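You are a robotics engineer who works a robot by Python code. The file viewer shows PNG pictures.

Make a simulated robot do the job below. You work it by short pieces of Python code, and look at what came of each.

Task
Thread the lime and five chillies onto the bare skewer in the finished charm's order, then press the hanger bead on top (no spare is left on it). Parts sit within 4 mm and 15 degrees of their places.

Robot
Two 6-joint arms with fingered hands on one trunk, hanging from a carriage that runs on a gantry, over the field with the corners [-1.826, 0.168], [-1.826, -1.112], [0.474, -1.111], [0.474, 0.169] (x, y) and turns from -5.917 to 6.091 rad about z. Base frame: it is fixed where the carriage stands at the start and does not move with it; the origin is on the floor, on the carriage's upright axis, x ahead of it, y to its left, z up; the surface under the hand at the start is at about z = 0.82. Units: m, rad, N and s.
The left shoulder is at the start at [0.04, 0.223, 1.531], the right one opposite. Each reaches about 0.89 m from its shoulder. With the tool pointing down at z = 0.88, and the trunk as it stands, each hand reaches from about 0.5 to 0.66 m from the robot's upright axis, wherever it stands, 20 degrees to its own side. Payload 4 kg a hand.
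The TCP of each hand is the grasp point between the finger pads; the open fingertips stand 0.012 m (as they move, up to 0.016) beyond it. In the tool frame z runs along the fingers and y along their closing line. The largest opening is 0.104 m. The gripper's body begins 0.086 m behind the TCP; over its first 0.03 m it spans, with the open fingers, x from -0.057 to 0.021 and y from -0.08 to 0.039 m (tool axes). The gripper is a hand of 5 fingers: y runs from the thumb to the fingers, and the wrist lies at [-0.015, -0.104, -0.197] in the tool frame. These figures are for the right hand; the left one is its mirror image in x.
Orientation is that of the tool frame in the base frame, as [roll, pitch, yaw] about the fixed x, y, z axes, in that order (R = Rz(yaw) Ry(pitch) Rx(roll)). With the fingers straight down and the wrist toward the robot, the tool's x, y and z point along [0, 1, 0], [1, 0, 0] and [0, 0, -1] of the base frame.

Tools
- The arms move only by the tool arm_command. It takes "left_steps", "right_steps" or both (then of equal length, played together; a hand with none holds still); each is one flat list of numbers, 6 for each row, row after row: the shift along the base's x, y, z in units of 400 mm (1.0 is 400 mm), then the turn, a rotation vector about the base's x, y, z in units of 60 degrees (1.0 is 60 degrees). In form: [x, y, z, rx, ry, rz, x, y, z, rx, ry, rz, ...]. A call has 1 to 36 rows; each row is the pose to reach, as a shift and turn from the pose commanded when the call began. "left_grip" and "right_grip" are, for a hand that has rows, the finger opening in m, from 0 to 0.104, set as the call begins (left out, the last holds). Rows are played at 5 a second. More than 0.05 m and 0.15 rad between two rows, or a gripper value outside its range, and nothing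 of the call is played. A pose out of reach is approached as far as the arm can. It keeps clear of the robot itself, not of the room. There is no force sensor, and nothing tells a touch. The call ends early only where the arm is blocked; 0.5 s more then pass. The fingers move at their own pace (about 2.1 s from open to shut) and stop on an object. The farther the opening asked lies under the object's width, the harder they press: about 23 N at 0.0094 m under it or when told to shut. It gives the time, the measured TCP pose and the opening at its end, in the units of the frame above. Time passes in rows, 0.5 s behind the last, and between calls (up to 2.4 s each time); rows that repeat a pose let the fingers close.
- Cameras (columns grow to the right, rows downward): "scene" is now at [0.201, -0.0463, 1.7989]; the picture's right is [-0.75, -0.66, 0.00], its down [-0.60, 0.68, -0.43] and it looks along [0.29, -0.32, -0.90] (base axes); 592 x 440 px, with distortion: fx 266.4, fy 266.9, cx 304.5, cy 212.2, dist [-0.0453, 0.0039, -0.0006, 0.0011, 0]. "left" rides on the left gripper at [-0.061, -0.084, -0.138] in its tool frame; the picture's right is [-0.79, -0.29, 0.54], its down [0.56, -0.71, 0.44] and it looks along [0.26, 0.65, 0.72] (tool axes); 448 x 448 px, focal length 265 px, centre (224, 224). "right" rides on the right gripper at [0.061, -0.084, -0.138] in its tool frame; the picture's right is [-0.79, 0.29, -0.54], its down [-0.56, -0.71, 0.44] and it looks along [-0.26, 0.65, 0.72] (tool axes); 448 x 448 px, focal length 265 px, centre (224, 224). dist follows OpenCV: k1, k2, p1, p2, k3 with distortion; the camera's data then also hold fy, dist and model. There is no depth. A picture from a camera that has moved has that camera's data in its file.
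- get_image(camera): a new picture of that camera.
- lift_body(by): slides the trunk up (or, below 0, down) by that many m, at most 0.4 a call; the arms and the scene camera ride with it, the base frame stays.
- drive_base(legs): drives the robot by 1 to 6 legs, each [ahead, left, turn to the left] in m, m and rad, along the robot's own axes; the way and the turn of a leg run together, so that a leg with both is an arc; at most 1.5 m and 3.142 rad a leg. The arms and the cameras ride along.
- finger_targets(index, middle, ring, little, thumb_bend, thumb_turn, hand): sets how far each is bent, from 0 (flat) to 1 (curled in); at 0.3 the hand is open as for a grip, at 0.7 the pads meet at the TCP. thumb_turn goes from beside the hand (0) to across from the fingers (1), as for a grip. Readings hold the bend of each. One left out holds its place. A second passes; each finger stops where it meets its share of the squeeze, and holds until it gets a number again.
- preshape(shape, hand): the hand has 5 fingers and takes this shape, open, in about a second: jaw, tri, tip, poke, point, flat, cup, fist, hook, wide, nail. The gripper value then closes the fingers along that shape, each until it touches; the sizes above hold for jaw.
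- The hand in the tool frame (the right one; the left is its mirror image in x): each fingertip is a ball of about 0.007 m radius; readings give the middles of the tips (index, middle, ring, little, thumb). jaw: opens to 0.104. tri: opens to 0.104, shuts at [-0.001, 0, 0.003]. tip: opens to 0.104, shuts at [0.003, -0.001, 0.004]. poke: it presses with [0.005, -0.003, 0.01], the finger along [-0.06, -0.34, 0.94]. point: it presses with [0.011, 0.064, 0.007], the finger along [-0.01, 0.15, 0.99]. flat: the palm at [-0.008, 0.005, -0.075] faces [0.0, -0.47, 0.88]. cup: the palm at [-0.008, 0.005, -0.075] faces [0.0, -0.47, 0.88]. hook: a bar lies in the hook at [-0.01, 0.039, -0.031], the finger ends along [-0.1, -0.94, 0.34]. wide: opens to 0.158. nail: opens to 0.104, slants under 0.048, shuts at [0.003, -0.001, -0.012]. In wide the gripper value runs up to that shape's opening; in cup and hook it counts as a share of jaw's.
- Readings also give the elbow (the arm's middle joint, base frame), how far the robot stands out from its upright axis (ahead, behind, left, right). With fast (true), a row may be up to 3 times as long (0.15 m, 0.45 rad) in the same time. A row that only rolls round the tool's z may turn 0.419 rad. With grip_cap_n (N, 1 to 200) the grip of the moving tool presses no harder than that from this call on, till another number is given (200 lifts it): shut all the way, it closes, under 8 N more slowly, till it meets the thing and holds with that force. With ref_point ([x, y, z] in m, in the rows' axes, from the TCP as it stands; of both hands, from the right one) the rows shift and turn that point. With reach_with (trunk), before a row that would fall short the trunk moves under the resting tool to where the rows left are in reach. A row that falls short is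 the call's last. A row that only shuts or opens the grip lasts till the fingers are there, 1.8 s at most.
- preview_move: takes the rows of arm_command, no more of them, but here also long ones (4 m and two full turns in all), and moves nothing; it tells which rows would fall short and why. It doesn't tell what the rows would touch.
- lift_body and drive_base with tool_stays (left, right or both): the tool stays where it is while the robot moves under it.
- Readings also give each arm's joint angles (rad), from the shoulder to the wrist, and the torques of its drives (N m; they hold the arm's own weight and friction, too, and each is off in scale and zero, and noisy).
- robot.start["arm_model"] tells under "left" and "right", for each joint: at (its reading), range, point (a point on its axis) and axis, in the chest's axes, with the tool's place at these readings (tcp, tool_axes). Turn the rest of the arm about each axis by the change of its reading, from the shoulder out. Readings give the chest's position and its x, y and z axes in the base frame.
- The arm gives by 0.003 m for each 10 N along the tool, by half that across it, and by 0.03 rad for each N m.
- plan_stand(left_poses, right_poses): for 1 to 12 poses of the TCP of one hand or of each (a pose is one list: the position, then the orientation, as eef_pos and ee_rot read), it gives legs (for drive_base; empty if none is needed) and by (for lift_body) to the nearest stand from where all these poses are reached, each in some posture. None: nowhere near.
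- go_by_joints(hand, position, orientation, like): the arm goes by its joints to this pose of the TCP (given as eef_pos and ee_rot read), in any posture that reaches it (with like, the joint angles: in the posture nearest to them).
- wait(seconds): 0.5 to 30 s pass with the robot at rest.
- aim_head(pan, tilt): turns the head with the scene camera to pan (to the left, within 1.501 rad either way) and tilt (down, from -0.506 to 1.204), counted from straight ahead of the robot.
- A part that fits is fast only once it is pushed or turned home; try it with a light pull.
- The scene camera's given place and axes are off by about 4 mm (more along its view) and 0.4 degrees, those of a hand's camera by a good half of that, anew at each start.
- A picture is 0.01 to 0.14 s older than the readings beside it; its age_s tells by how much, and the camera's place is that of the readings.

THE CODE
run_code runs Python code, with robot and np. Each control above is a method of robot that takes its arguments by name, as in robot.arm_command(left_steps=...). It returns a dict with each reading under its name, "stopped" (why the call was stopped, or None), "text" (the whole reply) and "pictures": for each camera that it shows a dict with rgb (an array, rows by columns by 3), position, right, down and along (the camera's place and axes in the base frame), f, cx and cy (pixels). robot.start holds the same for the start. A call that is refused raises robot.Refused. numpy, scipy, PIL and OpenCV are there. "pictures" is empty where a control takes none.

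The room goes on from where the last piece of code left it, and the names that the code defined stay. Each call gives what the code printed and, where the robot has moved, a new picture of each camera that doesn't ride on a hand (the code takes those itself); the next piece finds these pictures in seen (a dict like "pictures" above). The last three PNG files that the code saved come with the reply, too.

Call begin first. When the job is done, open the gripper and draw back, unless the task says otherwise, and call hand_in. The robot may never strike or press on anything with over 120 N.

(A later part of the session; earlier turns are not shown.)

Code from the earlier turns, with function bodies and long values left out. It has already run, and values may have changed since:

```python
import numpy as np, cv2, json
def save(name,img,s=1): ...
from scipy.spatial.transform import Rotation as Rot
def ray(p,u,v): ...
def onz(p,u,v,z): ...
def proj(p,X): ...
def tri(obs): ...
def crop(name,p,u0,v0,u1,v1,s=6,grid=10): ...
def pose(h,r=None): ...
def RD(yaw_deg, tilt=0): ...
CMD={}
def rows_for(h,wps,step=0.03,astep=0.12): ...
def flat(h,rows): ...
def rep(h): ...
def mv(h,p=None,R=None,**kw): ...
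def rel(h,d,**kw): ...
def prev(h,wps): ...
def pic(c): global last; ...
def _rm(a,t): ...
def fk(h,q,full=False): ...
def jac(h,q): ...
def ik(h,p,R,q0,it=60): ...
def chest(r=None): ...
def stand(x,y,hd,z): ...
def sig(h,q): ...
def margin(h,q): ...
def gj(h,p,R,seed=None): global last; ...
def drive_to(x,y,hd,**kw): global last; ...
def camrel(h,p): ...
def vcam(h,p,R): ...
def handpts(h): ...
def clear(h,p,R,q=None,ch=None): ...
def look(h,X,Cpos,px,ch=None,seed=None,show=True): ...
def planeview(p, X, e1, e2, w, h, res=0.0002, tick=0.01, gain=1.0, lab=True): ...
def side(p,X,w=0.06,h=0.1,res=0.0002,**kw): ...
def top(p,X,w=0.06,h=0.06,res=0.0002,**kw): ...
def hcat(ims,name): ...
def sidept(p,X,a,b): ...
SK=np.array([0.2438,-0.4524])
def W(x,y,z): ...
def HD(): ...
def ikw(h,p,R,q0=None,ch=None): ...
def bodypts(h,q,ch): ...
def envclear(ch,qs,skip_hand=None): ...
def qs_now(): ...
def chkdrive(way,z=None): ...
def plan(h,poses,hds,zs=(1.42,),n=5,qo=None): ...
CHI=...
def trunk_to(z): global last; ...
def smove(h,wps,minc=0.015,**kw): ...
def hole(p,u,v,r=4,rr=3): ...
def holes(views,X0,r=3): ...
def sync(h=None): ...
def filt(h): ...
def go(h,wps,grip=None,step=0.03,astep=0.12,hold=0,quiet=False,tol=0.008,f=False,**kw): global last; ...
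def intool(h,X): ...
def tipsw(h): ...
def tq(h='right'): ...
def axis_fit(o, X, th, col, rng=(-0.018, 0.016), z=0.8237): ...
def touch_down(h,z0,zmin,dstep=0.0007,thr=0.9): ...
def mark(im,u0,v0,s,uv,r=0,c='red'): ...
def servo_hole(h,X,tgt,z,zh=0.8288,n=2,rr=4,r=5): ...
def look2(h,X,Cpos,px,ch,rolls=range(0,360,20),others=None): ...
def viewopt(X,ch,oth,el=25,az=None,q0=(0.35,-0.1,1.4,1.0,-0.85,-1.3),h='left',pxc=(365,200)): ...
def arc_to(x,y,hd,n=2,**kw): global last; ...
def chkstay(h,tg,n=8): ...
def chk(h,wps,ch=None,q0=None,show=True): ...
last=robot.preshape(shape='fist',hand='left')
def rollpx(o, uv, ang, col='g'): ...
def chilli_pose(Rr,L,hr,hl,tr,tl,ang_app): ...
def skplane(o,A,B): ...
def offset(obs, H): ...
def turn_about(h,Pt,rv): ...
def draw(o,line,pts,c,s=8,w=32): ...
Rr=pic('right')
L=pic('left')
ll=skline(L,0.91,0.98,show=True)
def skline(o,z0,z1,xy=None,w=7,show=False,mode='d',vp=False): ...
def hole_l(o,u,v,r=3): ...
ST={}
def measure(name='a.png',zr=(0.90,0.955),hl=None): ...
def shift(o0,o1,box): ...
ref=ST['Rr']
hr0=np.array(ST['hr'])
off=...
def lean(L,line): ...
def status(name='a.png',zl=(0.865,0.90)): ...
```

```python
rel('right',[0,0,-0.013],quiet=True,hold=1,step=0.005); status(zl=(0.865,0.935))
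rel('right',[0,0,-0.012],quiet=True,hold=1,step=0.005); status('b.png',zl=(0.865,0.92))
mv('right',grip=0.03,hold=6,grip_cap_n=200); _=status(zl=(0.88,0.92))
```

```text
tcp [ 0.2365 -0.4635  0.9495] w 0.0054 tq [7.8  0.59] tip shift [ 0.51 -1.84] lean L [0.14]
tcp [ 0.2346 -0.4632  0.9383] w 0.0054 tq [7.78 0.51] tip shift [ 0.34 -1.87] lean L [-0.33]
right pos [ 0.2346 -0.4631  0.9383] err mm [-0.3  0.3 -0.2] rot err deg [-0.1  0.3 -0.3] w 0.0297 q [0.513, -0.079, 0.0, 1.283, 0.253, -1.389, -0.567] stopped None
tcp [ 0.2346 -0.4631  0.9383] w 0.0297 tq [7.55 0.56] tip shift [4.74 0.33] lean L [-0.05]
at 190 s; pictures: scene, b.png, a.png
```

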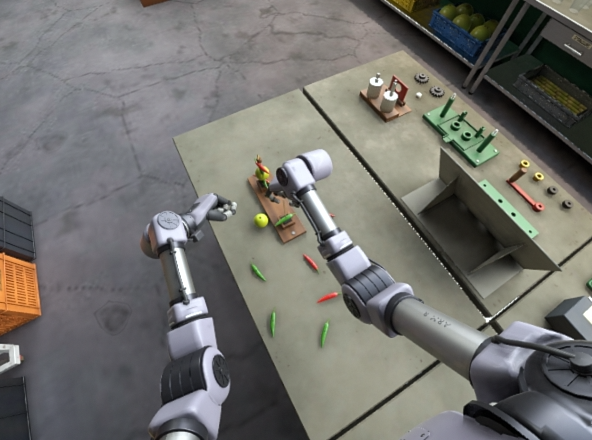

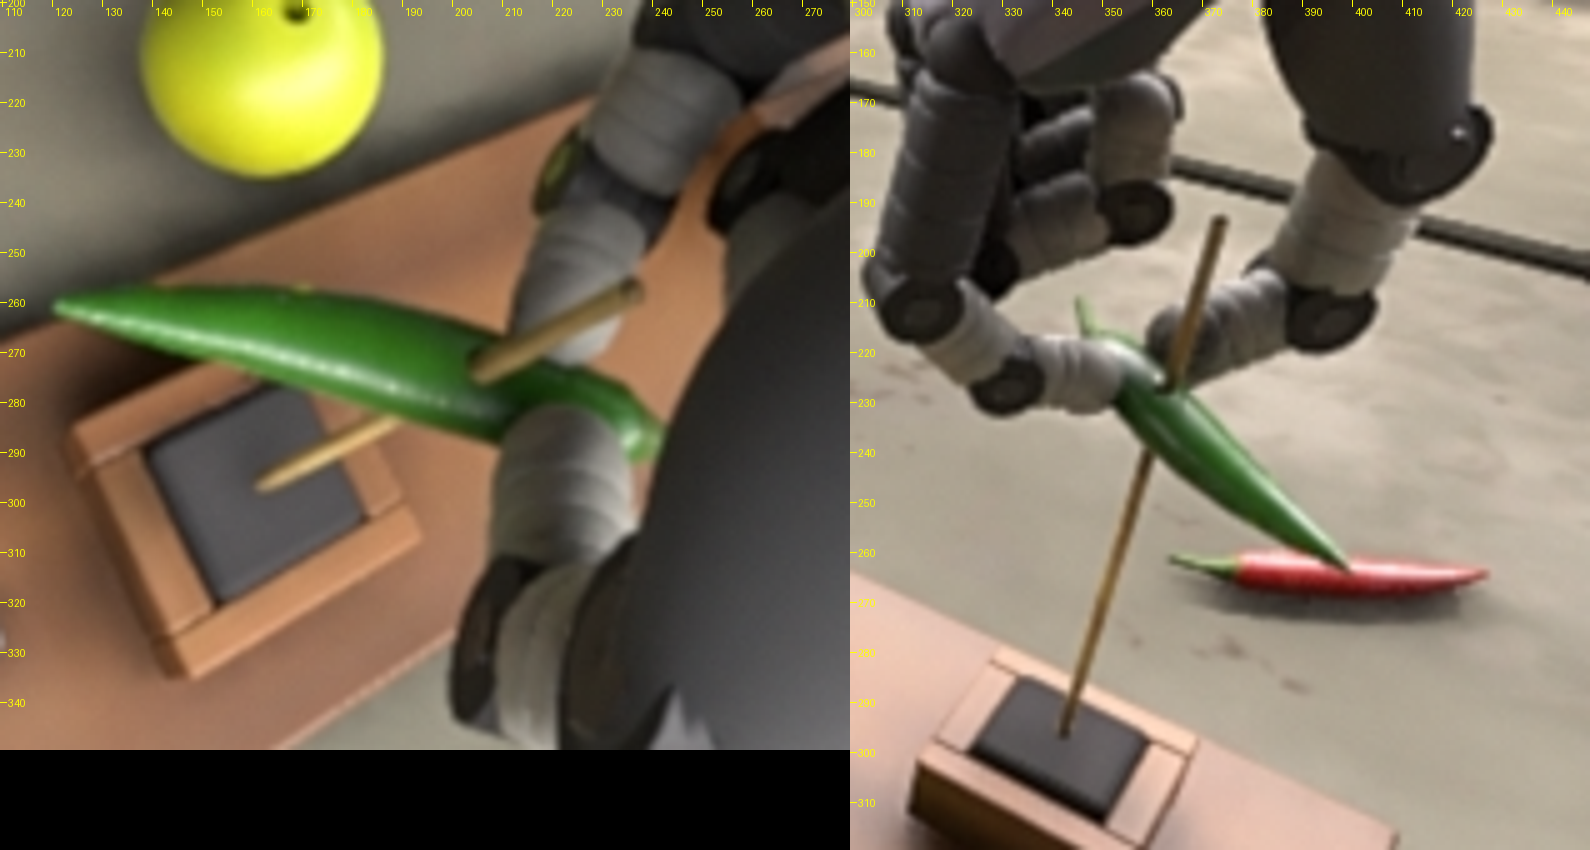

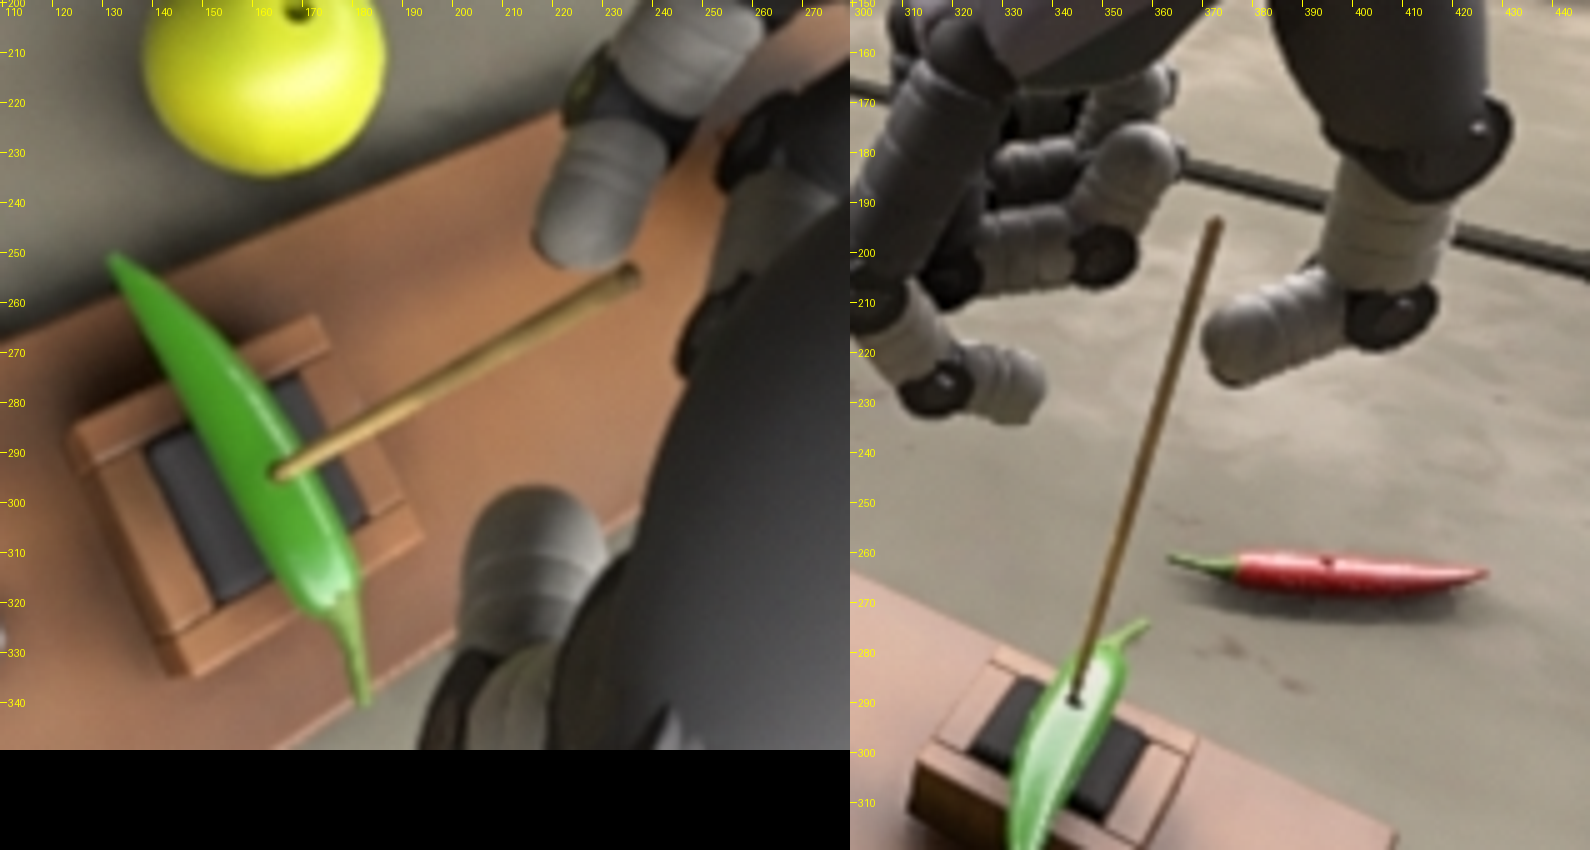

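```python
rel('right',[0,0,0.075],step=0.02)
print('LV q',last['left_joint angles'])
PARKQ=np.array([0.35,0.05,0,1.85,0.4,-1.0,-0.5])
print(fk('left',PARKQ)[0])
for nme in ('rC','rB','rA'):
    x,y,th=CHI[nme]
    for yw in (th-100,th+80):
        yw=(yw+180)%360-180
        hds=[h for h in (-135,-120,-105,-90,-75,-60,-45,-30) if -55<=((yw-h+180)%360-180)<=95]
        if not hds: continue
        print(nme,yw); o=plan('right',[((x,y,0.815),RD(yw)),((x,y,0.88),RD(yw))],hds,zs=(1.41,),n=3,qo=PARKQ)
```

```text
right pos [ 0.2353 -0.4626  1.0137] err mm [0.4 0.8 0.2] rot err deg [-0.1  0.4 -0.2] w 0.0297 q [0.557, -0.087, 0.0, 1.454, 0.239, -1.595, -0.51] stopped None
LV q [0.602, -0.202, 0.0, 1.051, 0.78, -1.14, -0.478]
[ 0.6514  0.2274 -0.2789]
rC 25
0.69 [ 0.244  0.157 -1.047  1.41 ] hd -60 [0.383 0.065 0.053]
0.23 [ 0.066  0.146 -1.047  1.41 ] hd -60 [0.385 0.063 0.016]
0.23 [ 0.175  0.117 -1.047  1.41 ] hd -60 [0.371 0.094 0.015]
rC -155
-0.32 [ 0.464 -0.061 -1.833  1.41 ] hd -105 [-0.121  0.108 -0.018]
-0.52 [ 0.407  0.037 -1.833  1.41 ] hd -105 [-0.187  0.095 -0.018]
-0.53 [ 0.443 -0.138 -1.833  1.41 ] hd -105 [-0.19   0.102 -0.018]
rB -178
rB 2
1.17 [ 0.458  0.15  -1.309  1.41 ] hd -75 [0.575 0.113 0.09 ]
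1.17 [ 0.381  0.129 -1.309  1.41 ] hd -75 [0.392 0.115 0.1  ]
1.1 [ 0.27   0.151 -1.047  1.41 ] hd -60 [0.382 0.11  0.084]
rA -104
at 191 s; pictures: scene
```

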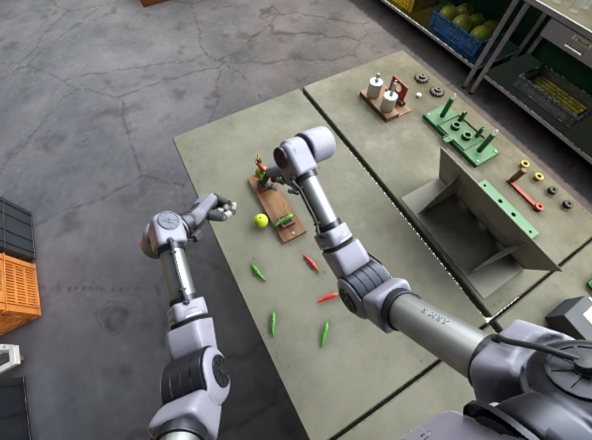

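```python
for nme,yw in (('rB',2),('rC',25),('rC',-155),('rA',-104)):
    x,y,th=CHI[nme]; print(nme,yw)
    chk('right',[([0.2,-0.37,1.02],None),([x,y,0.95],RD(yw)),([x,y,0.815],RD(yw))])
for nme,yw in (('gD',3),('gB',-38),('gA',-55)):
    x,y,th=CHI[nme]
    hds=[h for h in (-90,-75,-60,-45,-30,-15,0) if -55<=((yw-h+180)%360-180)<=95]
    print(nme,yw); o=plan('right',[((x,y,0.815),RD(yw)),((x,y,0.88),RD(yw))],hds,zs=(1.43,),n=3,qo=PARKQ)
```

```text
rB 2
chk right ok err 0.0000 margin 0.06 sig 0.112 dq 0.09 clear table/charm/skewer/room [-0.019  0.031 -0.005  0.102] q [ 0.16  0.01  0.    1.42  0.66 -1.61 -1.6 ]
rC 25
chk right BAD err 0.0638 margin 0.10 sig 0.003 dq 0.27 clear table/charm/skewer/room [-0.019  0.031 -0.005  0.102] q [ 0.81  0.15  0.    0.43  0.59 -1.64 -2.26]
rC -155
chk right ok err 0.0000 margin 0.08 sig 0.083 dq 0.10 clear table/charm/skewer/room [-0.019  0.031 -0.007  0.102] q [ 0.42 -0.1   0.    0.8  -0.79 -1.07  1.5 ]
rA -104
chk right BAD err 0.1702 margin -0.22 sig 0.080 dq 0.10 clear table/charm/skewer/room [-0.019  0.031 -0.005  0.063] q [-0.52 -0.4   0.    1.8  -0.53 -0.63  0.22]
gD 3
0.34 [ 0.384  0.135 -0.785  1.43 ] hd -45 [0.567 0.109 0.023]
0.34 [ 0.26   0.111 -0.524  1.43 ] hd -30 [0.515 0.108 0.023]
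0.34 [ 0.191  0.151 -0.524  1.43 ] hd -30 [0.459 0.112 0.023]
gB -38
-0.2 [-0.006  0.057  0.     1.43 ] hd 0 [-0.077  0.095 -0.012]
-0.22 [ 0.148  0.142 -0.262  1.43 ] hd -15 [-0.075  0.09  -0.019]
-0.35 [ 0.071  0.163 -0.262  1.43 ] hd -15 [-0.028  0.094 -0.03 ]
gA -55
-0.48 [-0.047  0.155  0.     1.43 ] hd 0 [-0.173  0.103 -0.036]
-1.18 [-0.127  0.155  0.     1.43 ] hd 0 [-0.11   0.106 -0.096]
-1.29 [-0.207  0.155  0.     1.43 ] hd 0 [-0.021  0.093 -0.105]
at 191 s; pictures: none, as the robot has not moved
```

```python
def hover(nme,yw,via,col,z=0.865,minc=-0.01):
    x,y,th=CHI[nme]; R=RD(yw); G=np.array([x,y,z])-R.apply([0.016,-0.004,0])
    if not smove('right',via+[(G+[0,0,0.06],R),(G,R)],grip=0.026,f=True,minc=minc): return
    return survey(nme,col)
def survey(nme,col):
    x,y,th=CHI[nme]
    o=pic('right'); uv=hole(o,*proj(o,[x,y,0.8288])[0],r=11,rr=3); X=onz(o,*uv,0.8288); a=axis_fit(o,X,th,col,rng=(-0.010,0.012))
    print('hole',X,'axis',a); im=crop(None,o,110,210,280,360,4); mark(im,110,210,4,uv,c='yellow')
    hcat([top(o,[X[0],X[1],0.8237],0.055,0.06,0.0002),im],'a.png'); CHI[nme]=(X[0],X[1],a[0]); return X
X=hover('rB',2,[([0.2,-0.37,1.02],None)],'r')
```

```text
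chk right ok err 0.0000 margin 0.13 sig 0.116 dq 0.09 clear table/charm/skewer/room [ 0.031  0.031 -0.005  0.102] q [ 0.19  0.    0.    1.54  0.66 -1.73 -1.5 ]
right pos [ 0.2494 -0.2953  0.865 ] err mm [2.8 1.6 0. ] rot err deg [ 0.2  0.2 -0.3] w 0.0265 q [0.185, -0.005, 0.0, 1.553, 0.646, -1.73, -1.499] stopped None
hole [ 0.2361 -0.2802  0.8288] axis (np.float64(-80.78333454772603), np.float64(-4.3873517786562966e-05), np.float64(0.0164))
at 195 s; pictures: scene, a.png
```

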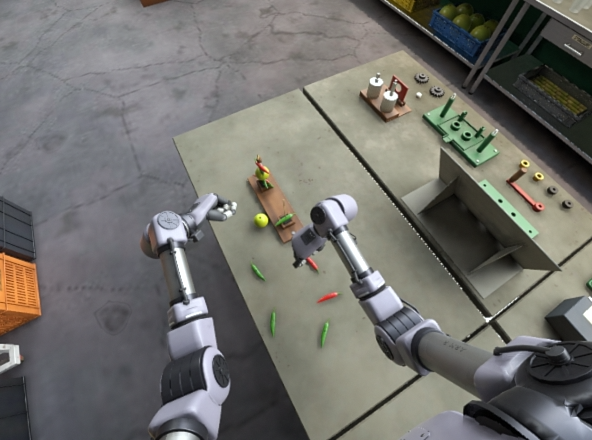

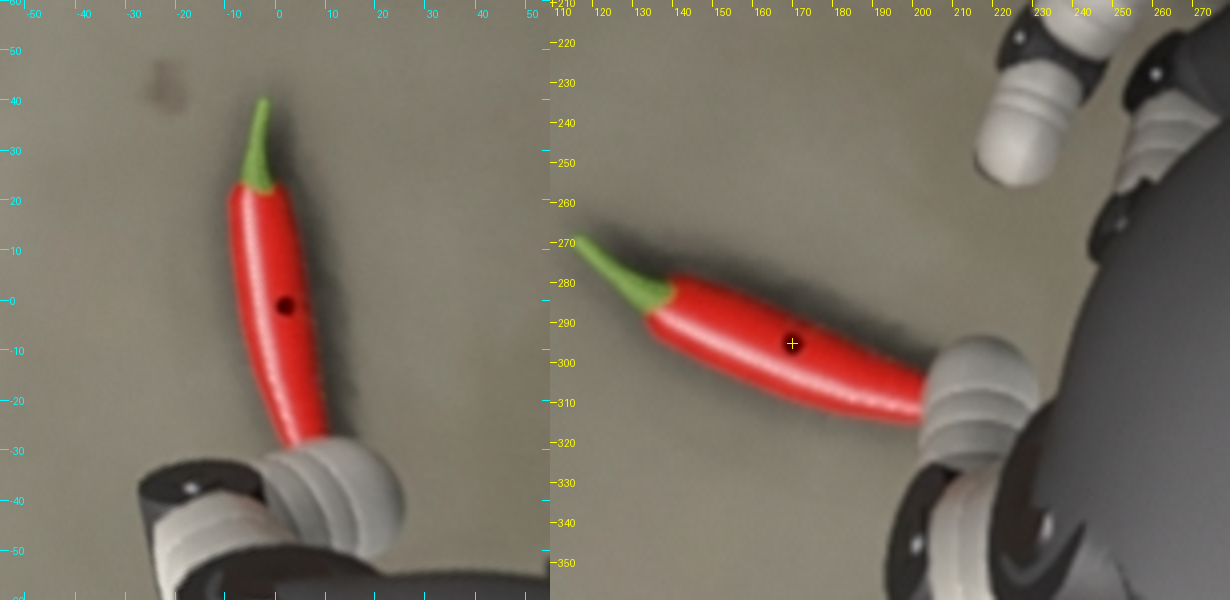

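```python
def pick(X,yw,TG=(0.010,-0.0048),cap=5,col='g'):
    R=RD(yw); G=X-R.apply([*TG,0]); G[2]=0.845
    if not smove('right',[(G,R)],f=True,step=0.01): return
    o,X2,d=servo_hole('right',X,TG,0.834,n=0)
    if np.linalg.norm(d)>0.006: crop('a.png',o,110,210,280,360,5); print('moved?'); return
    q=CMD['right'][0]+0.7*d; q[2]=0.832; mv('right',q,step=0.005,quiet=True,hold=1)
    o,X2,d=servo_hole('right',X2,TG,0.834,n=0)
    if np.linalg.norm(d)>0.004: crop('a.png',o,110,210,280,360,5); print('moved?'); return
    q=CMD['right'][0]+0.7*d; q[2]=0.821; mv('right',q,step=0.005,quiet=True,hold=1)
    touch_down('right',0.818,0.811,dstep=0.0008,thr=0.7)
    pa=pic('right')
    mv('right',grip=0.0,grip_cap_n=cap,hold=8,quiet=True); print(last['right_width'],np.array(last['right_fingertips'])[[0,4]].ravel())
    pb=pic('right')
    rel('right',[0,0,0.02],step=0.005,hold=4,quiet=True); print(last['right_width'],np.array(last['right_fingertips'])[[0,4]].ravel())
    pc=pic('right')
    hcat([crop(None,o,120,220,250,330,5) for o in (pa,pb,pc)],'a.png')
    hs=[hole(o,209,270,r=7,rr=4) for o in (pa,pb,pc)]
    for o,h in zip((pa,pb,pc),hs): print(np.round(h,1),rollpx(o,h,17,col))
    ST['hr']=hs[-1]; ST['col']=col
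    return pa,pb,pc
PK=pick(X,-3,col='r')
```

```text
chk right ok err 0.0000 margin 0.22 sig 0.138 dq 0.05 clear table/charm/skewer/room [0.011 0.206 0.091 0.102] q [ 0.15  0.02  0.    1.53  0.67 -1.64 -1.47]
right pos [ 0.24   -0.2906  0.845 ] err mm [-0.4 -0.2  0. ] rot err deg [ 0.2  0.2 -0. ] w 0.0265 q [0.148, 0.019, 0.0, 1.538, 0.663, -1.639, -1.463] stopped None
  hole px [192.8 282.1] world [ 0.2368 -0.2806  0.8288] corr mm [ 1.  -0.2]
  hole px [202.1 276.7] world [ 0.2362 -0.2811  0.8288] corr mm [ 0.4 -1.4]
   z cmd 0.8172 meas 0.8169 elbow 6.98 wrist 0.15
   z cmd 0.8164 meas 0.8147 elbow 7.12 wrist 0.06
   z cmd 0.8156 meas 0.8144 elbow 6.31 wrist 0.18
0.0085 [ 0.0064  0.0093 -0.0122  0.001  -0.0143 -0.0131]
0.0085 [ 0.007   0.0085 -0.0126  0.001  -0.0143 -0.0131]
[215.  267.3] [-7.11 16.78  0.4  23.86]
[214.5 271.6] [-7.21 16.74  0.4  23.46]
[213.8 272.8] [-8.01 15.57  0.32 18.71]
at 204 s; pictures: scene, a.png
```

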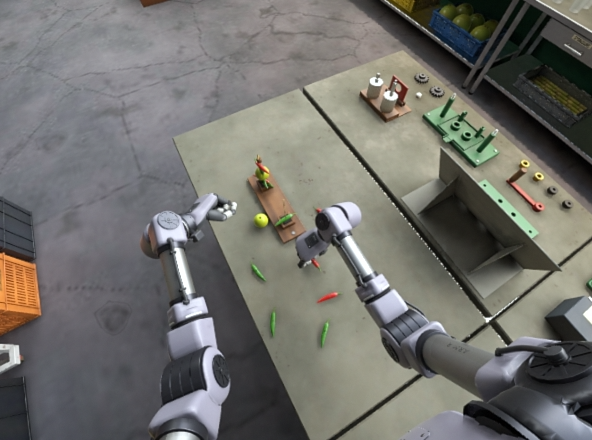

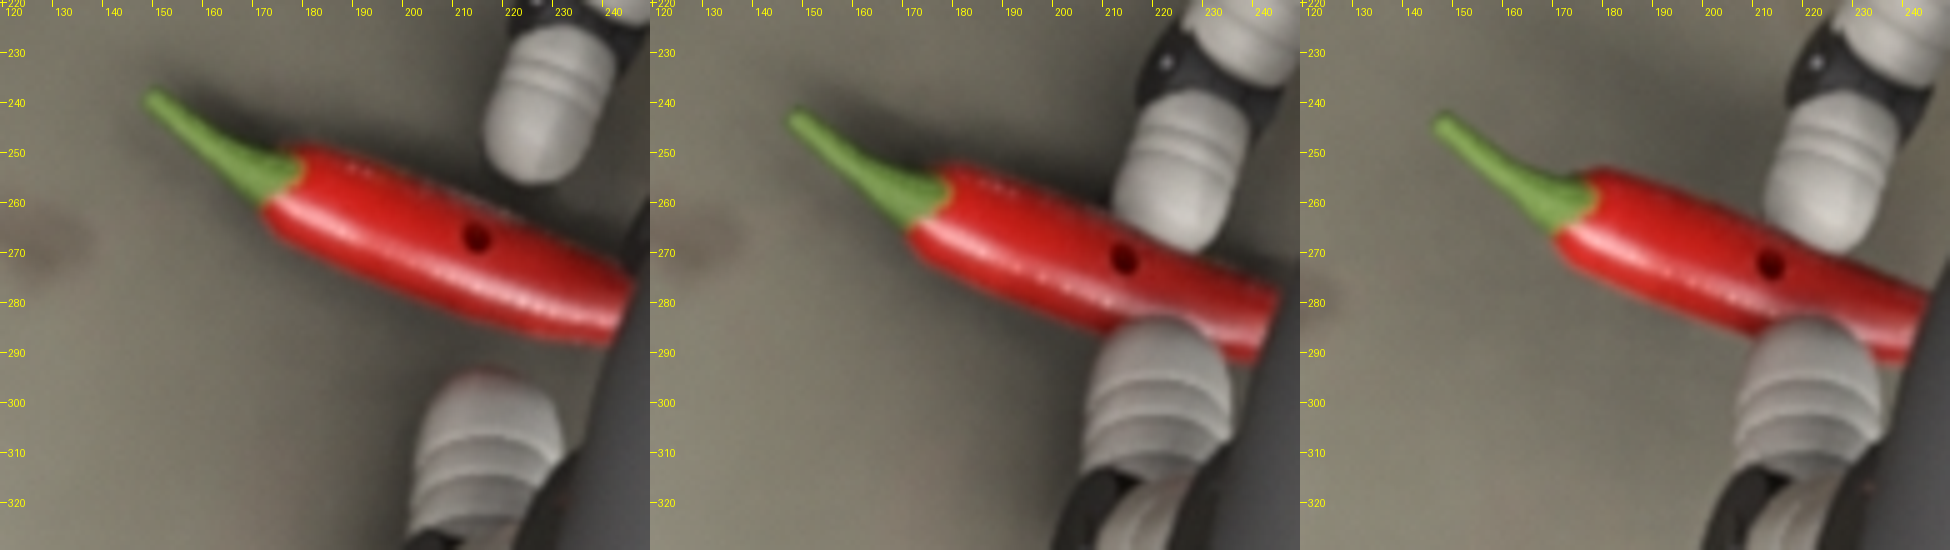

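```python
def carry(psi=-60,tilt=-5,via=None):
    R=RD(psi,tilt); G=np.array([*SK,1.012])-R.apply([0.009,-0.005,-0.016])
    p=CMD['right'][0]
    smove('right',(via or [])+[([0.2,-0.35,0.96],RD(psi+10)),([0.215,-0.39,G[2]+0.01],R),(G+[0,0,0.004],R),(G,R)],step=0.02,astep=0.08,minc=-0.015,hold=2)
    Rr=pic('right'); L=pic('left'); ST['hr']=hole(Rr,*ST['hr'],rr=4); print(ST['hr'],rollpx(Rr,ST['hr'],17,ST['col']),last['right_width'])
    hcat([crop(None,Rr,112,230,250,320,7),crop(None,L,350,135,448,215,9)],'a.png')
    return Rr,L
Rr,L=carry()
```

```text
chk right ok err 0.0000 margin 0.14 sig 0.120 dq 0.08 clear table/charm/skewer/room [ 0.013  0.017 -0.009  0.102] q [ 0.48 -0.12  0.    1.49  0.15 -1.48 -0.48]
right pos [ 0.2367 -0.4596  0.9976] err mm [-1.1  0.4  2. ] rot err deg [-0.1  0.5  0.2] w 0.0062 q [0.48, -0.122, 0.0, 1.503, 0.145, -1.489, -0.483] stopped None
(211.4571154134161, 272.395266531686) [-22.    21.9   -0.    -0.13] 0.0062
at 208 s; pictures: scene, a.png
```

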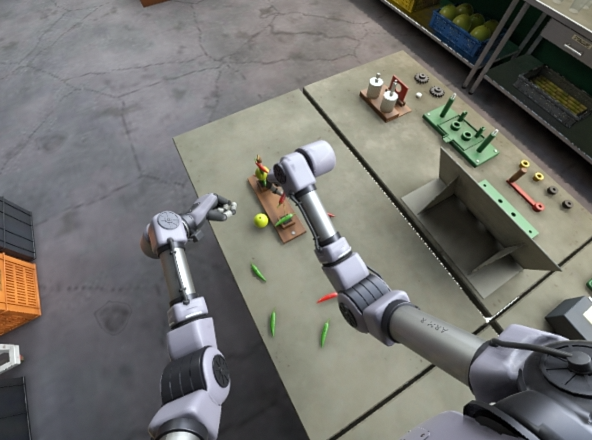

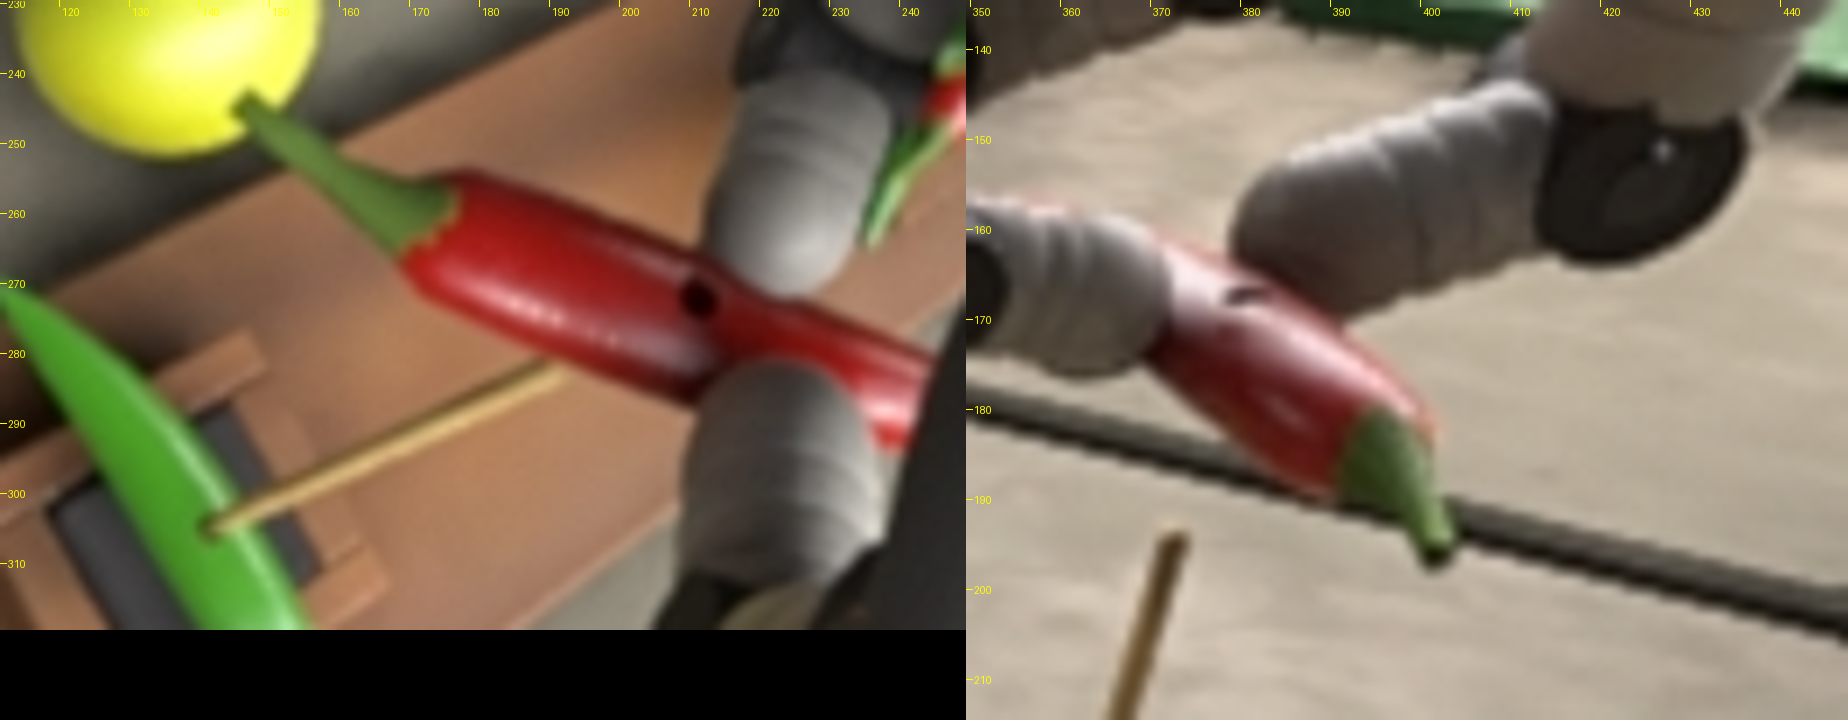

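```python
def rollpx(o,uv,ang,col='g'):
    im=o['rgb'].astype(np.float32)
    s=(im[...,1]-(im[...,0]+im[...,2])/2)-0.3*(im.sum(2)/3+20) if col=='g' else (im[...,0]-2.0*im[...,1])
    a=np.array([np.cos(np.radians(ang)),np.sin(np.radians(ang))]); n=np.array([-a[1],a[0]]); t=np.arange(-13,21,0.1); out=[]
    for k in (-16,-13,-10,-7,-4):
        P_=np.array(uv)+k*a+t[:,None]*n; v=cv2.remap(s,P_[:,0].astype(np.float32)[None],P_[:,1].astype(np.float32)[None],cv2.INTER_LINEAR)[0]
        idx=np.where(v>0)[0]; out.append((k,t[idx[0]],t[idx[-1]]))
    out=np.array(out); lo=np.polyval(np.polyfit(out[:,0],out[:,1],1),0); hi=np.polyval(np.polyfit(out[:,0],out[:,2],1),0)
    return np.round([lo,hi,(lo+hi)/(hi-lo),np.degrees(np.arcsin((lo+hi)/(hi-lo)))],2)
def chilli_pose(Rr,L,hr,hl,tr,tl,ang_app,Ln=46,dy=-6):
    H,e1=tri([(Rr,*hr),(L,*hl)]); T,e2=tri([(Rr,*tr),(L,*tl)])
    d=T-H; pitch=np.degrees(np.arcsin(d[2]/np.linalg.norm(d)))+np.degrees(np.arctan(5.5/Ln)); yaw=np.degrees(np.arctan2(d[1],d[0]))
    ax=Rot.from_euler('yz',[-pitch,yaw+dy],degrees=True).apply([1,0,0])
    v=Rr['position']-H; v-=ax*(v@ax); v/=np.linalg.norm(v); up=np.array([0,0,1.])-ax*ax[2]; up/=np.linalg.norm(up)
    s=np.cross(up,ax); va=np.degrees(np.arctan2(v@s,v@up)); roll=va-np.sign(va)*ang_app
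    n=up*np.cos(np.radians(roll))+s*np.sin(np.radians(roll))
    print('hole',H,e1,'tip',T,e2,'len',round(np.linalg.norm(d)*1000,1),'pitch %.1f yaw %.1f view %.1f roll %.1f'%(pitch,yaw,va,roll),'axis',n)
    return H,n
def viewang(o,X,th):
    ax=np.array([np.cos(np.radians(th)),np.sin(np.radians(th)),0]); v=o['position']-X; s=np.cross([0,0,1.],ax); return np.degrees(np.arctan2(abs(v@s),v[2]))
print('table app',rollpx(PK[0],(215,267.3),17,'r'),'true',viewang(PK[0],onz(PK[0],215,267.3,0.8288),-80.8))
ra=rollpx(Rr,ST['hr'],17,'r'); print(ra)
hl=hole_l(L,380.5,167.3); print(hl)
H,n=chilli_pose(Rr,L,ST['hr'],hl,(146.5,244.5),(401.7,196),ra[3],41,3)
```

```text
table app [-5.75 15.74  0.47 27.72] true 28.40922505144281
[-5.86 14.81  0.43 25.65]
(379.6995795441806, 167.53124769661198)
hole [ 0.2422 -0.4511  1.0085] [0.3, 0.3] tip [ 0.274  -0.4267  1.0041] [0.1, 0.1] len 40.2 pitch 1.5 yaw 37.5 view 23.2 roll -2.4 axis [ 0.0082 -0.0485  0.9988]
at 208 s; pictures: none, as the robot has not moved
```

```python
p,R=turn_about('right',H,0.7*np.cross(n,[0,0,1.]))
off=measure(None,hl=hl)
def approach(off,p=None,R=None,ztop=0.9965,g=0.7):
    p=CMD['right'][0] if p is None else p
    mv('right',p+[-off[0],-off[1],-0.003],R,quiet=True,hold=2,astep=0.04); off=measure(None,**ST.get('mk',{}))
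    for i in range(9):
        dz=-min(0.004,max(0,ST['H'][2]-ztop)*0.8)
        if ST['H'][2]<ztop+0.001 and np.linalg.norm(off)<0.0005: break
        rel('right',[-g*off[0],-g*off[1],dz],quiet=True,hold=2); off=measure(**ST.get('mk',{}))
    return off
off=approach(off,p,R)
```

```text
hr [211.5 272.4] hl [379.7 167.5] H [ 0.2422 -0.4511  1.0085] off mm [ 0.32 -0.75] tcp [ 0.2367 -0.4596  0.9976] w 0.0062 tq [7.68 0.6 ]
hr [211.4 272.5] hl [380.3 171.7] H [ 0.2442 -0.4492  1.0058] off mm [1.47 0.83] tcp [ 0.2378 -0.4597  0.9944] w 0.0062 tq [7.56 0.7 ]
hr [210.7 273.8] hl [378.4 176.4] H [ 0.2428 -0.45    1.0011] off mm [0.19 0.2 ] tcp [ 0.2373 -0.4594  0.9887] w 0.0063 tq [7.41 0.77]
hr [210.6 273.8] hl [377.4 180.9] H [ 0.2418 -0.4495  0.9963] off mm [-0.7   0.31] tcp [ 0.2354 -0.4603  0.9855] w 0.0063 tq [7.54 0.69]
hr [210.6 273.8] hl [378.1 181.4] H [ 0.244  -0.4485  0.997 ] off mm [0.67 1.22] tcp [ 0.2369 -0.4606  0.986 ] w 0.0063 tq [7.5 0.7]
hr [210.6 273.8] hl [375.4 181.7] H [ 0.2414 -0.4513  0.9954] off mm [-0.41 -0.82] tcp [ 0.236  -0.4614  0.9843] w 0.0063 tq [7.67 0.75]
hr [210.6 273.5] hl [376.7 182.4] H [ 0.2416 -0.4497  0.9948] off mm [0.   0.29] tcp [ 0.2361 -0.4597  0.9843] w 0.0059 tq [7.39 0.69]
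at 213 s; pictures: scene, a.png
```

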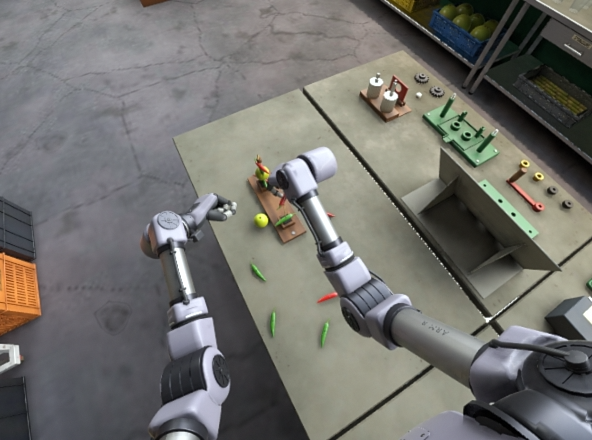

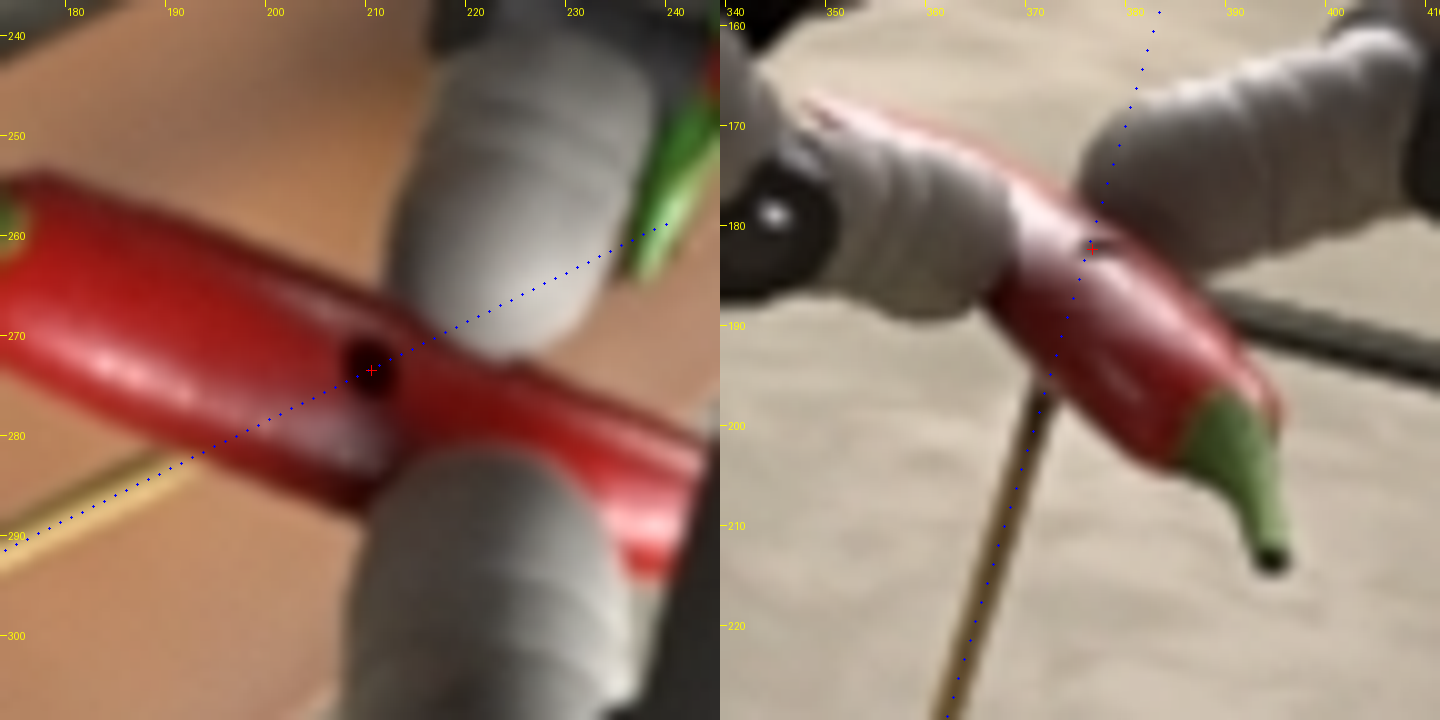

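```python
def insert(n=7,dz=-0.0015,box=(165,245,200,285)):
    global ref
    ref=ST['Rr']; hr0=np.array(ST['hr']); ST['box']=box
    for i in range(n):
        rel('right',[0,0,dz],quiet=True,hold=1); off=measure(**ST.get('mk',{}))
        sh=shift(ref,ST['Rr'],box); ln=lean(ST['L'],ST['ll']); print('   shift',sh,'lean %.2f'%ln)
        if np.linalg.norm(sh)>1.8 or abs(ln)>1.0: print('STOP'); return False
    return True
insert()
```

```text
hr [210.7 273. ] hl [375.6 184.4] H [ 0.2425 -0.4499  0.9932] off mm [ 0.57 -0.04] tcp [ 0.2362 -0.4608  0.9821] w 0.0057 tq [7.22 0.78]
   shift [ 0.1  -0.35] lean 0.01
hr [210.7 272.9] hl [375.3 185.4] H [ 0.2424 -0.4501  0.9925] off mm [ 0.68 -0.04] tcp [ 0.2364 -0.4605  0.9833] w 0.0057 tq [7.43 0.77]
   shift [ 0.17 -0.31] lean 0.00
hr [210.7 272.9] hl [374.8 186.6] H [ 0.2436 -0.4499  0.9918] off mm [ 0.8  -0.09] tcp [ 0.2363 -0.4598  0.9815] w 0.0057 tq [7.54 0.71]
   shift [ 0.09 -0.32] lean -0.01
hr [210.7 273. ] hl [374.2 188.7] H [ 0.2422 -0.4504  0.9893] off mm [ 0.69 -0.07] tcp [ 0.236  -0.4591  0.9784] w 0.0057 tq [7.43 0.75]
   shift [ 0.05 -0.4 ] lean 0.01
hr [210.7 273. ] hl [373.8 189.8] H [ 0.2425 -0.4498  0.9881] off mm [ 0.68 -0.19] tcp [ 0.2358 -0.4576  0.9769] w 0.0057 tq [7.39 0.76]
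   shift [ 0.04 -0.34] lean -0.01
hr [211.6 272.3] hl [372.8 191.7] H [ 0.2422 -0.4509  0.9864] off mm [ 0.21 -0.66] tcp [ 0.2358 -0.46    0.975 ] w 0.0057 tq [7.78 0.81]
   shift [ 0.09 -0.34] lean -0.01
hr [209.9 270.6] hl [373.2 194.4] H [ 0.2452 -0.4494  0.9856] off mm [2.27 0.41] tcp [ 0.2357 -0.4585  0.9743] w 0.0057 tq [7.13 0.73]
   shift [ 0.09 -0.34] lean -0.14
at 217 s; pictures: scene, a.png
```

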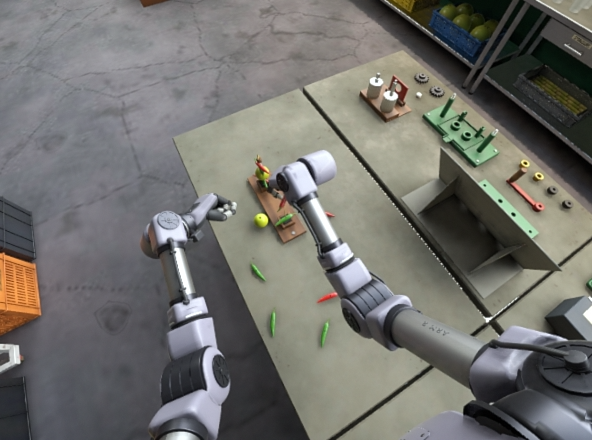

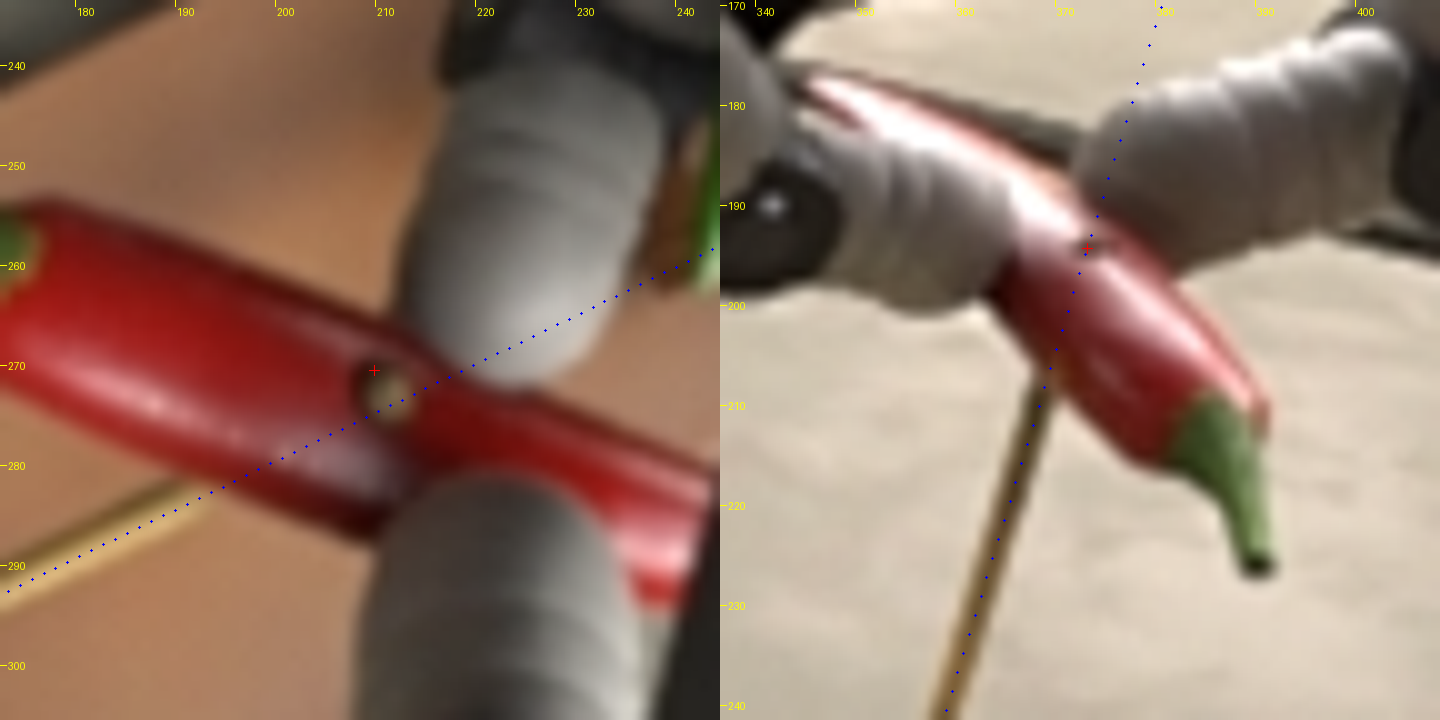

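```python
def lead(steps=(-0.008,-0.014,-0.014),zb=0.88):
    for dz in steps:
        rel('right',[0,0,dz],quiet=True,hold=1,step=0.005); zt=pose('right')[0][2]-0.012
        status('b.png',zl=(zb,max(zt,zb+0.012)))
def release(up=0.08,g=0.028):
    mv('right',grip=g,hold=6,grip_cap_n=200,quiet=True)
    rel('right',[0,0,up],step=0.02)
    Rr=pic('right'); L=pic('left')
    hcat([crop(None,Rr,80,200,280,400,4),side(L,[*SK,0.92],0.06,0.1,0.00025)],'a.png')
lead(); release()
```

```text
tcp [ 0.2357 -0.4607  0.9666] w 0.0057 tq [7.41 0.78] tip shift [ 0.05 -0.29] lean L [-0.03]
tcp [ 0.2359 -0.459   0.9514] w 0.0057 tq [7.7  0.73] tip shift [ 0.08 -0.29] lean L [-0.45]
tcp [ 0.2359 -0.4602  0.9368] w 0.0057 tq [7.68 0.77] tip shift [-0.14 -0.46] lean L [-0.27]
right pos [ 0.2382 -0.4585  1.0185] err mm [1.5 2.3 0.2] rot err deg [-0.1  0.3 -0.2] w 0.0284 q [0.48, -0.129, 0.0, 1.567, 0.143, -1.52, -0.475] stopped None
at 224 s; pictures: scene, b.png, a.png
```

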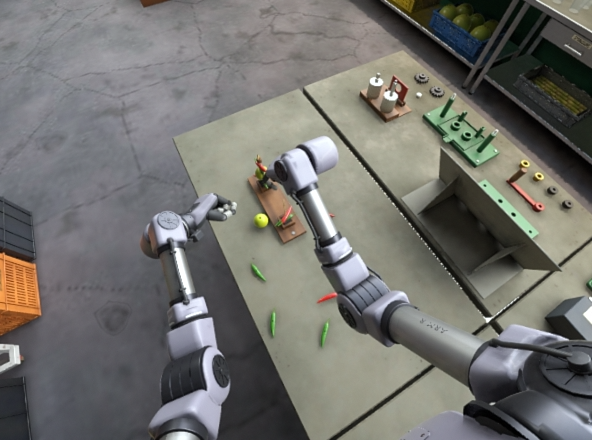

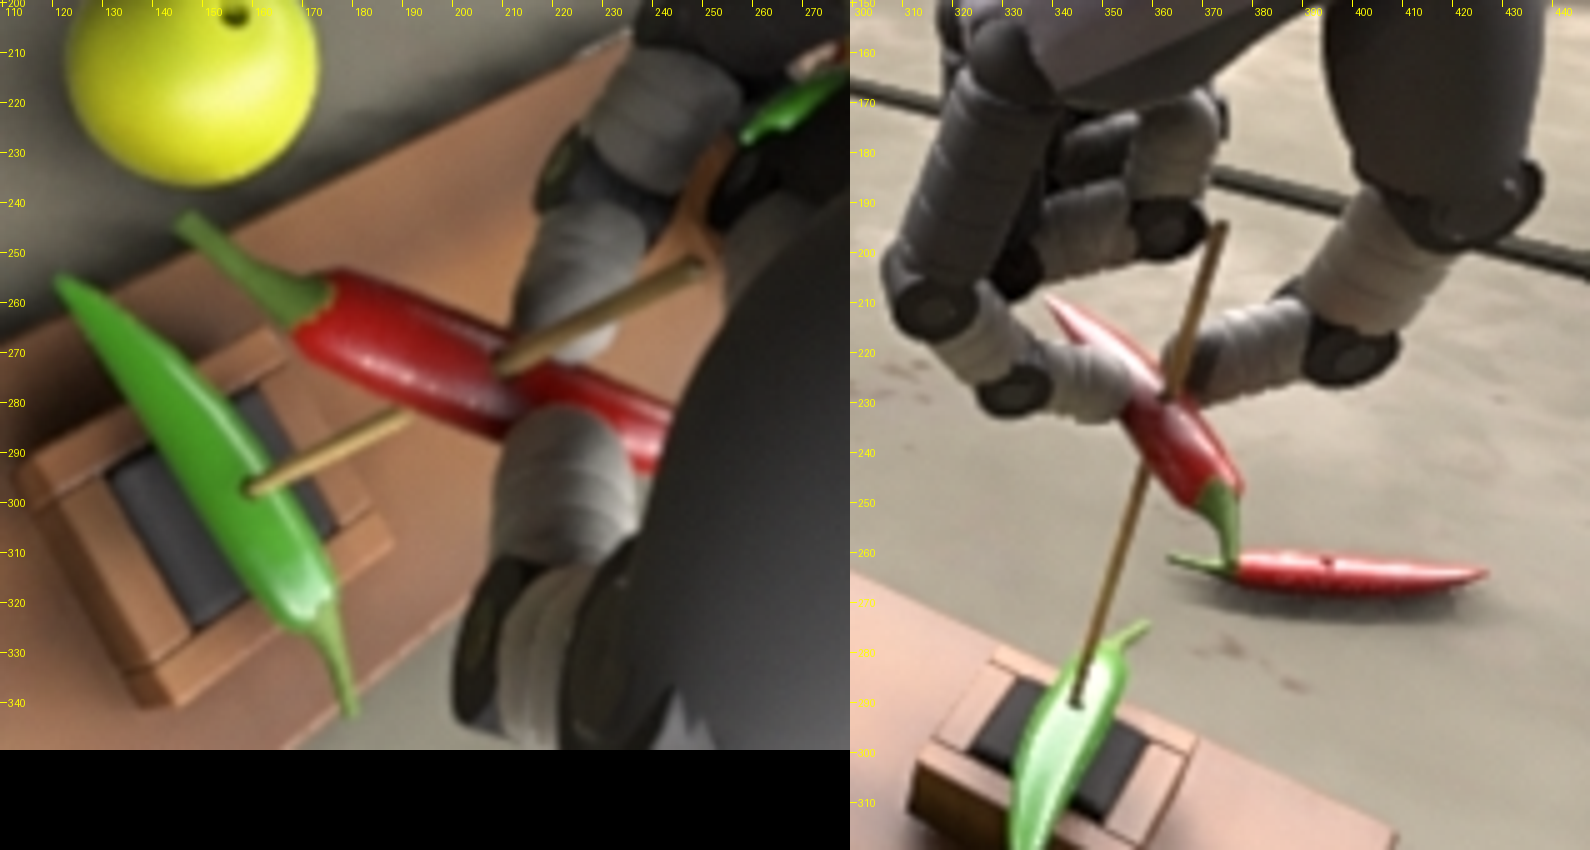

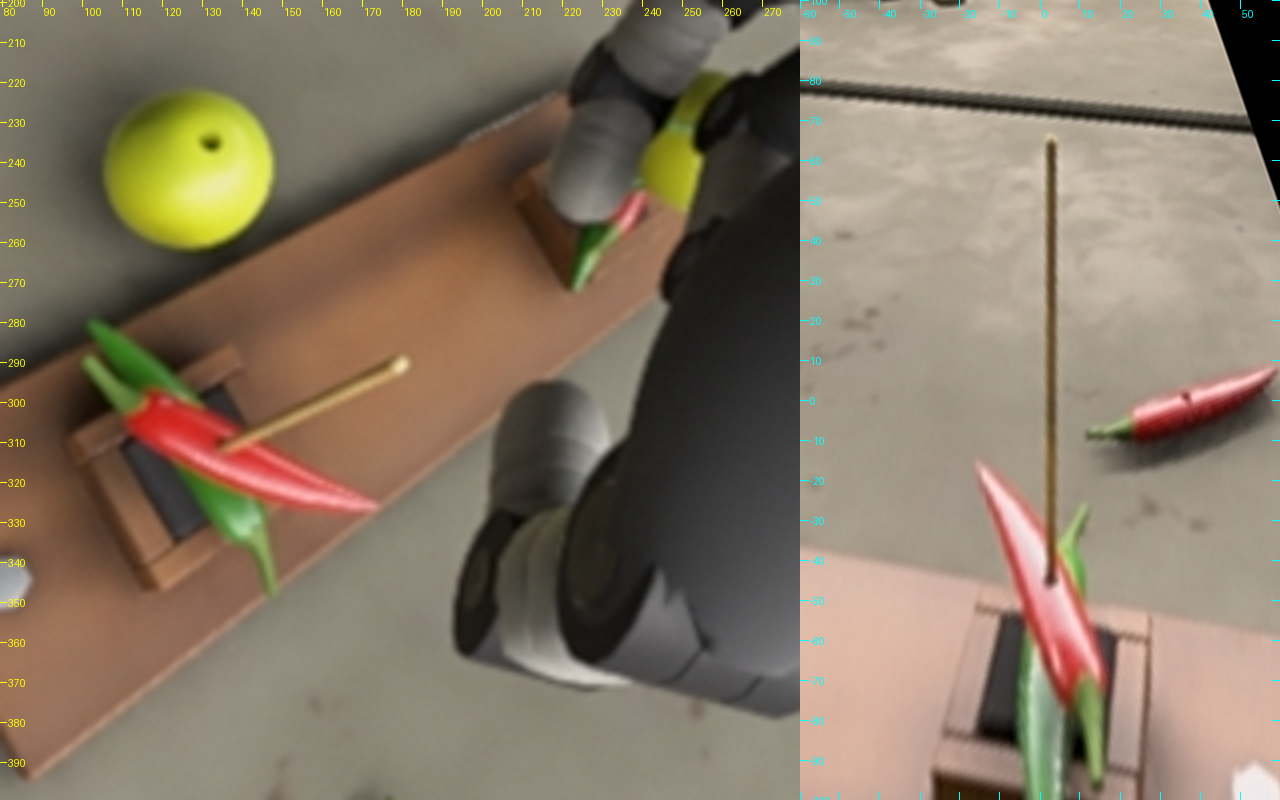

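```python
S=pic('scene'); c,C=chest(); q=qs_now()['right']; p,R,pts,axs=fk('right',q,True); pts=pts@C.T+c; axs=axs@C.T
im=crop(None,S,250,110,400,270,6)
for k,P_ in enumerate([pts[4],pts[5],pts[4]+0.05*axs[4],pts[4]-0.05*axs[4],pts[4]-0.1*axs[4],pts[4]-0.06*axs[5]]):
    mark(im,250,110,6,proj(S,P_)[0],(0.06 if k==0 else 0)*266/np.dot(P_-S['position'],S['along']),c=['red','blue','yellow','cyan','white','magenta'][k])
im.save('a.png'); print(pts[3:],axs[3:],pose('right')[0]+pose('right')[1].apply([-0.015,-0.104,-0.197]))
```

```text
[[ 0.2429 -0.1905  1.14  ]
 [ 0.1811 -0.3845  1.2214]
 [ 0.1956 -0.4113  1.1757]] [[-0.007  -0.8888  0.4584]
 [-0.9643 -0.1155 -0.2386]
 [ 0.2643 -0.4882 -0.8318]] [ 0.1822 -0.3835  1.2212]
at 224 s; pictures: a.png
```

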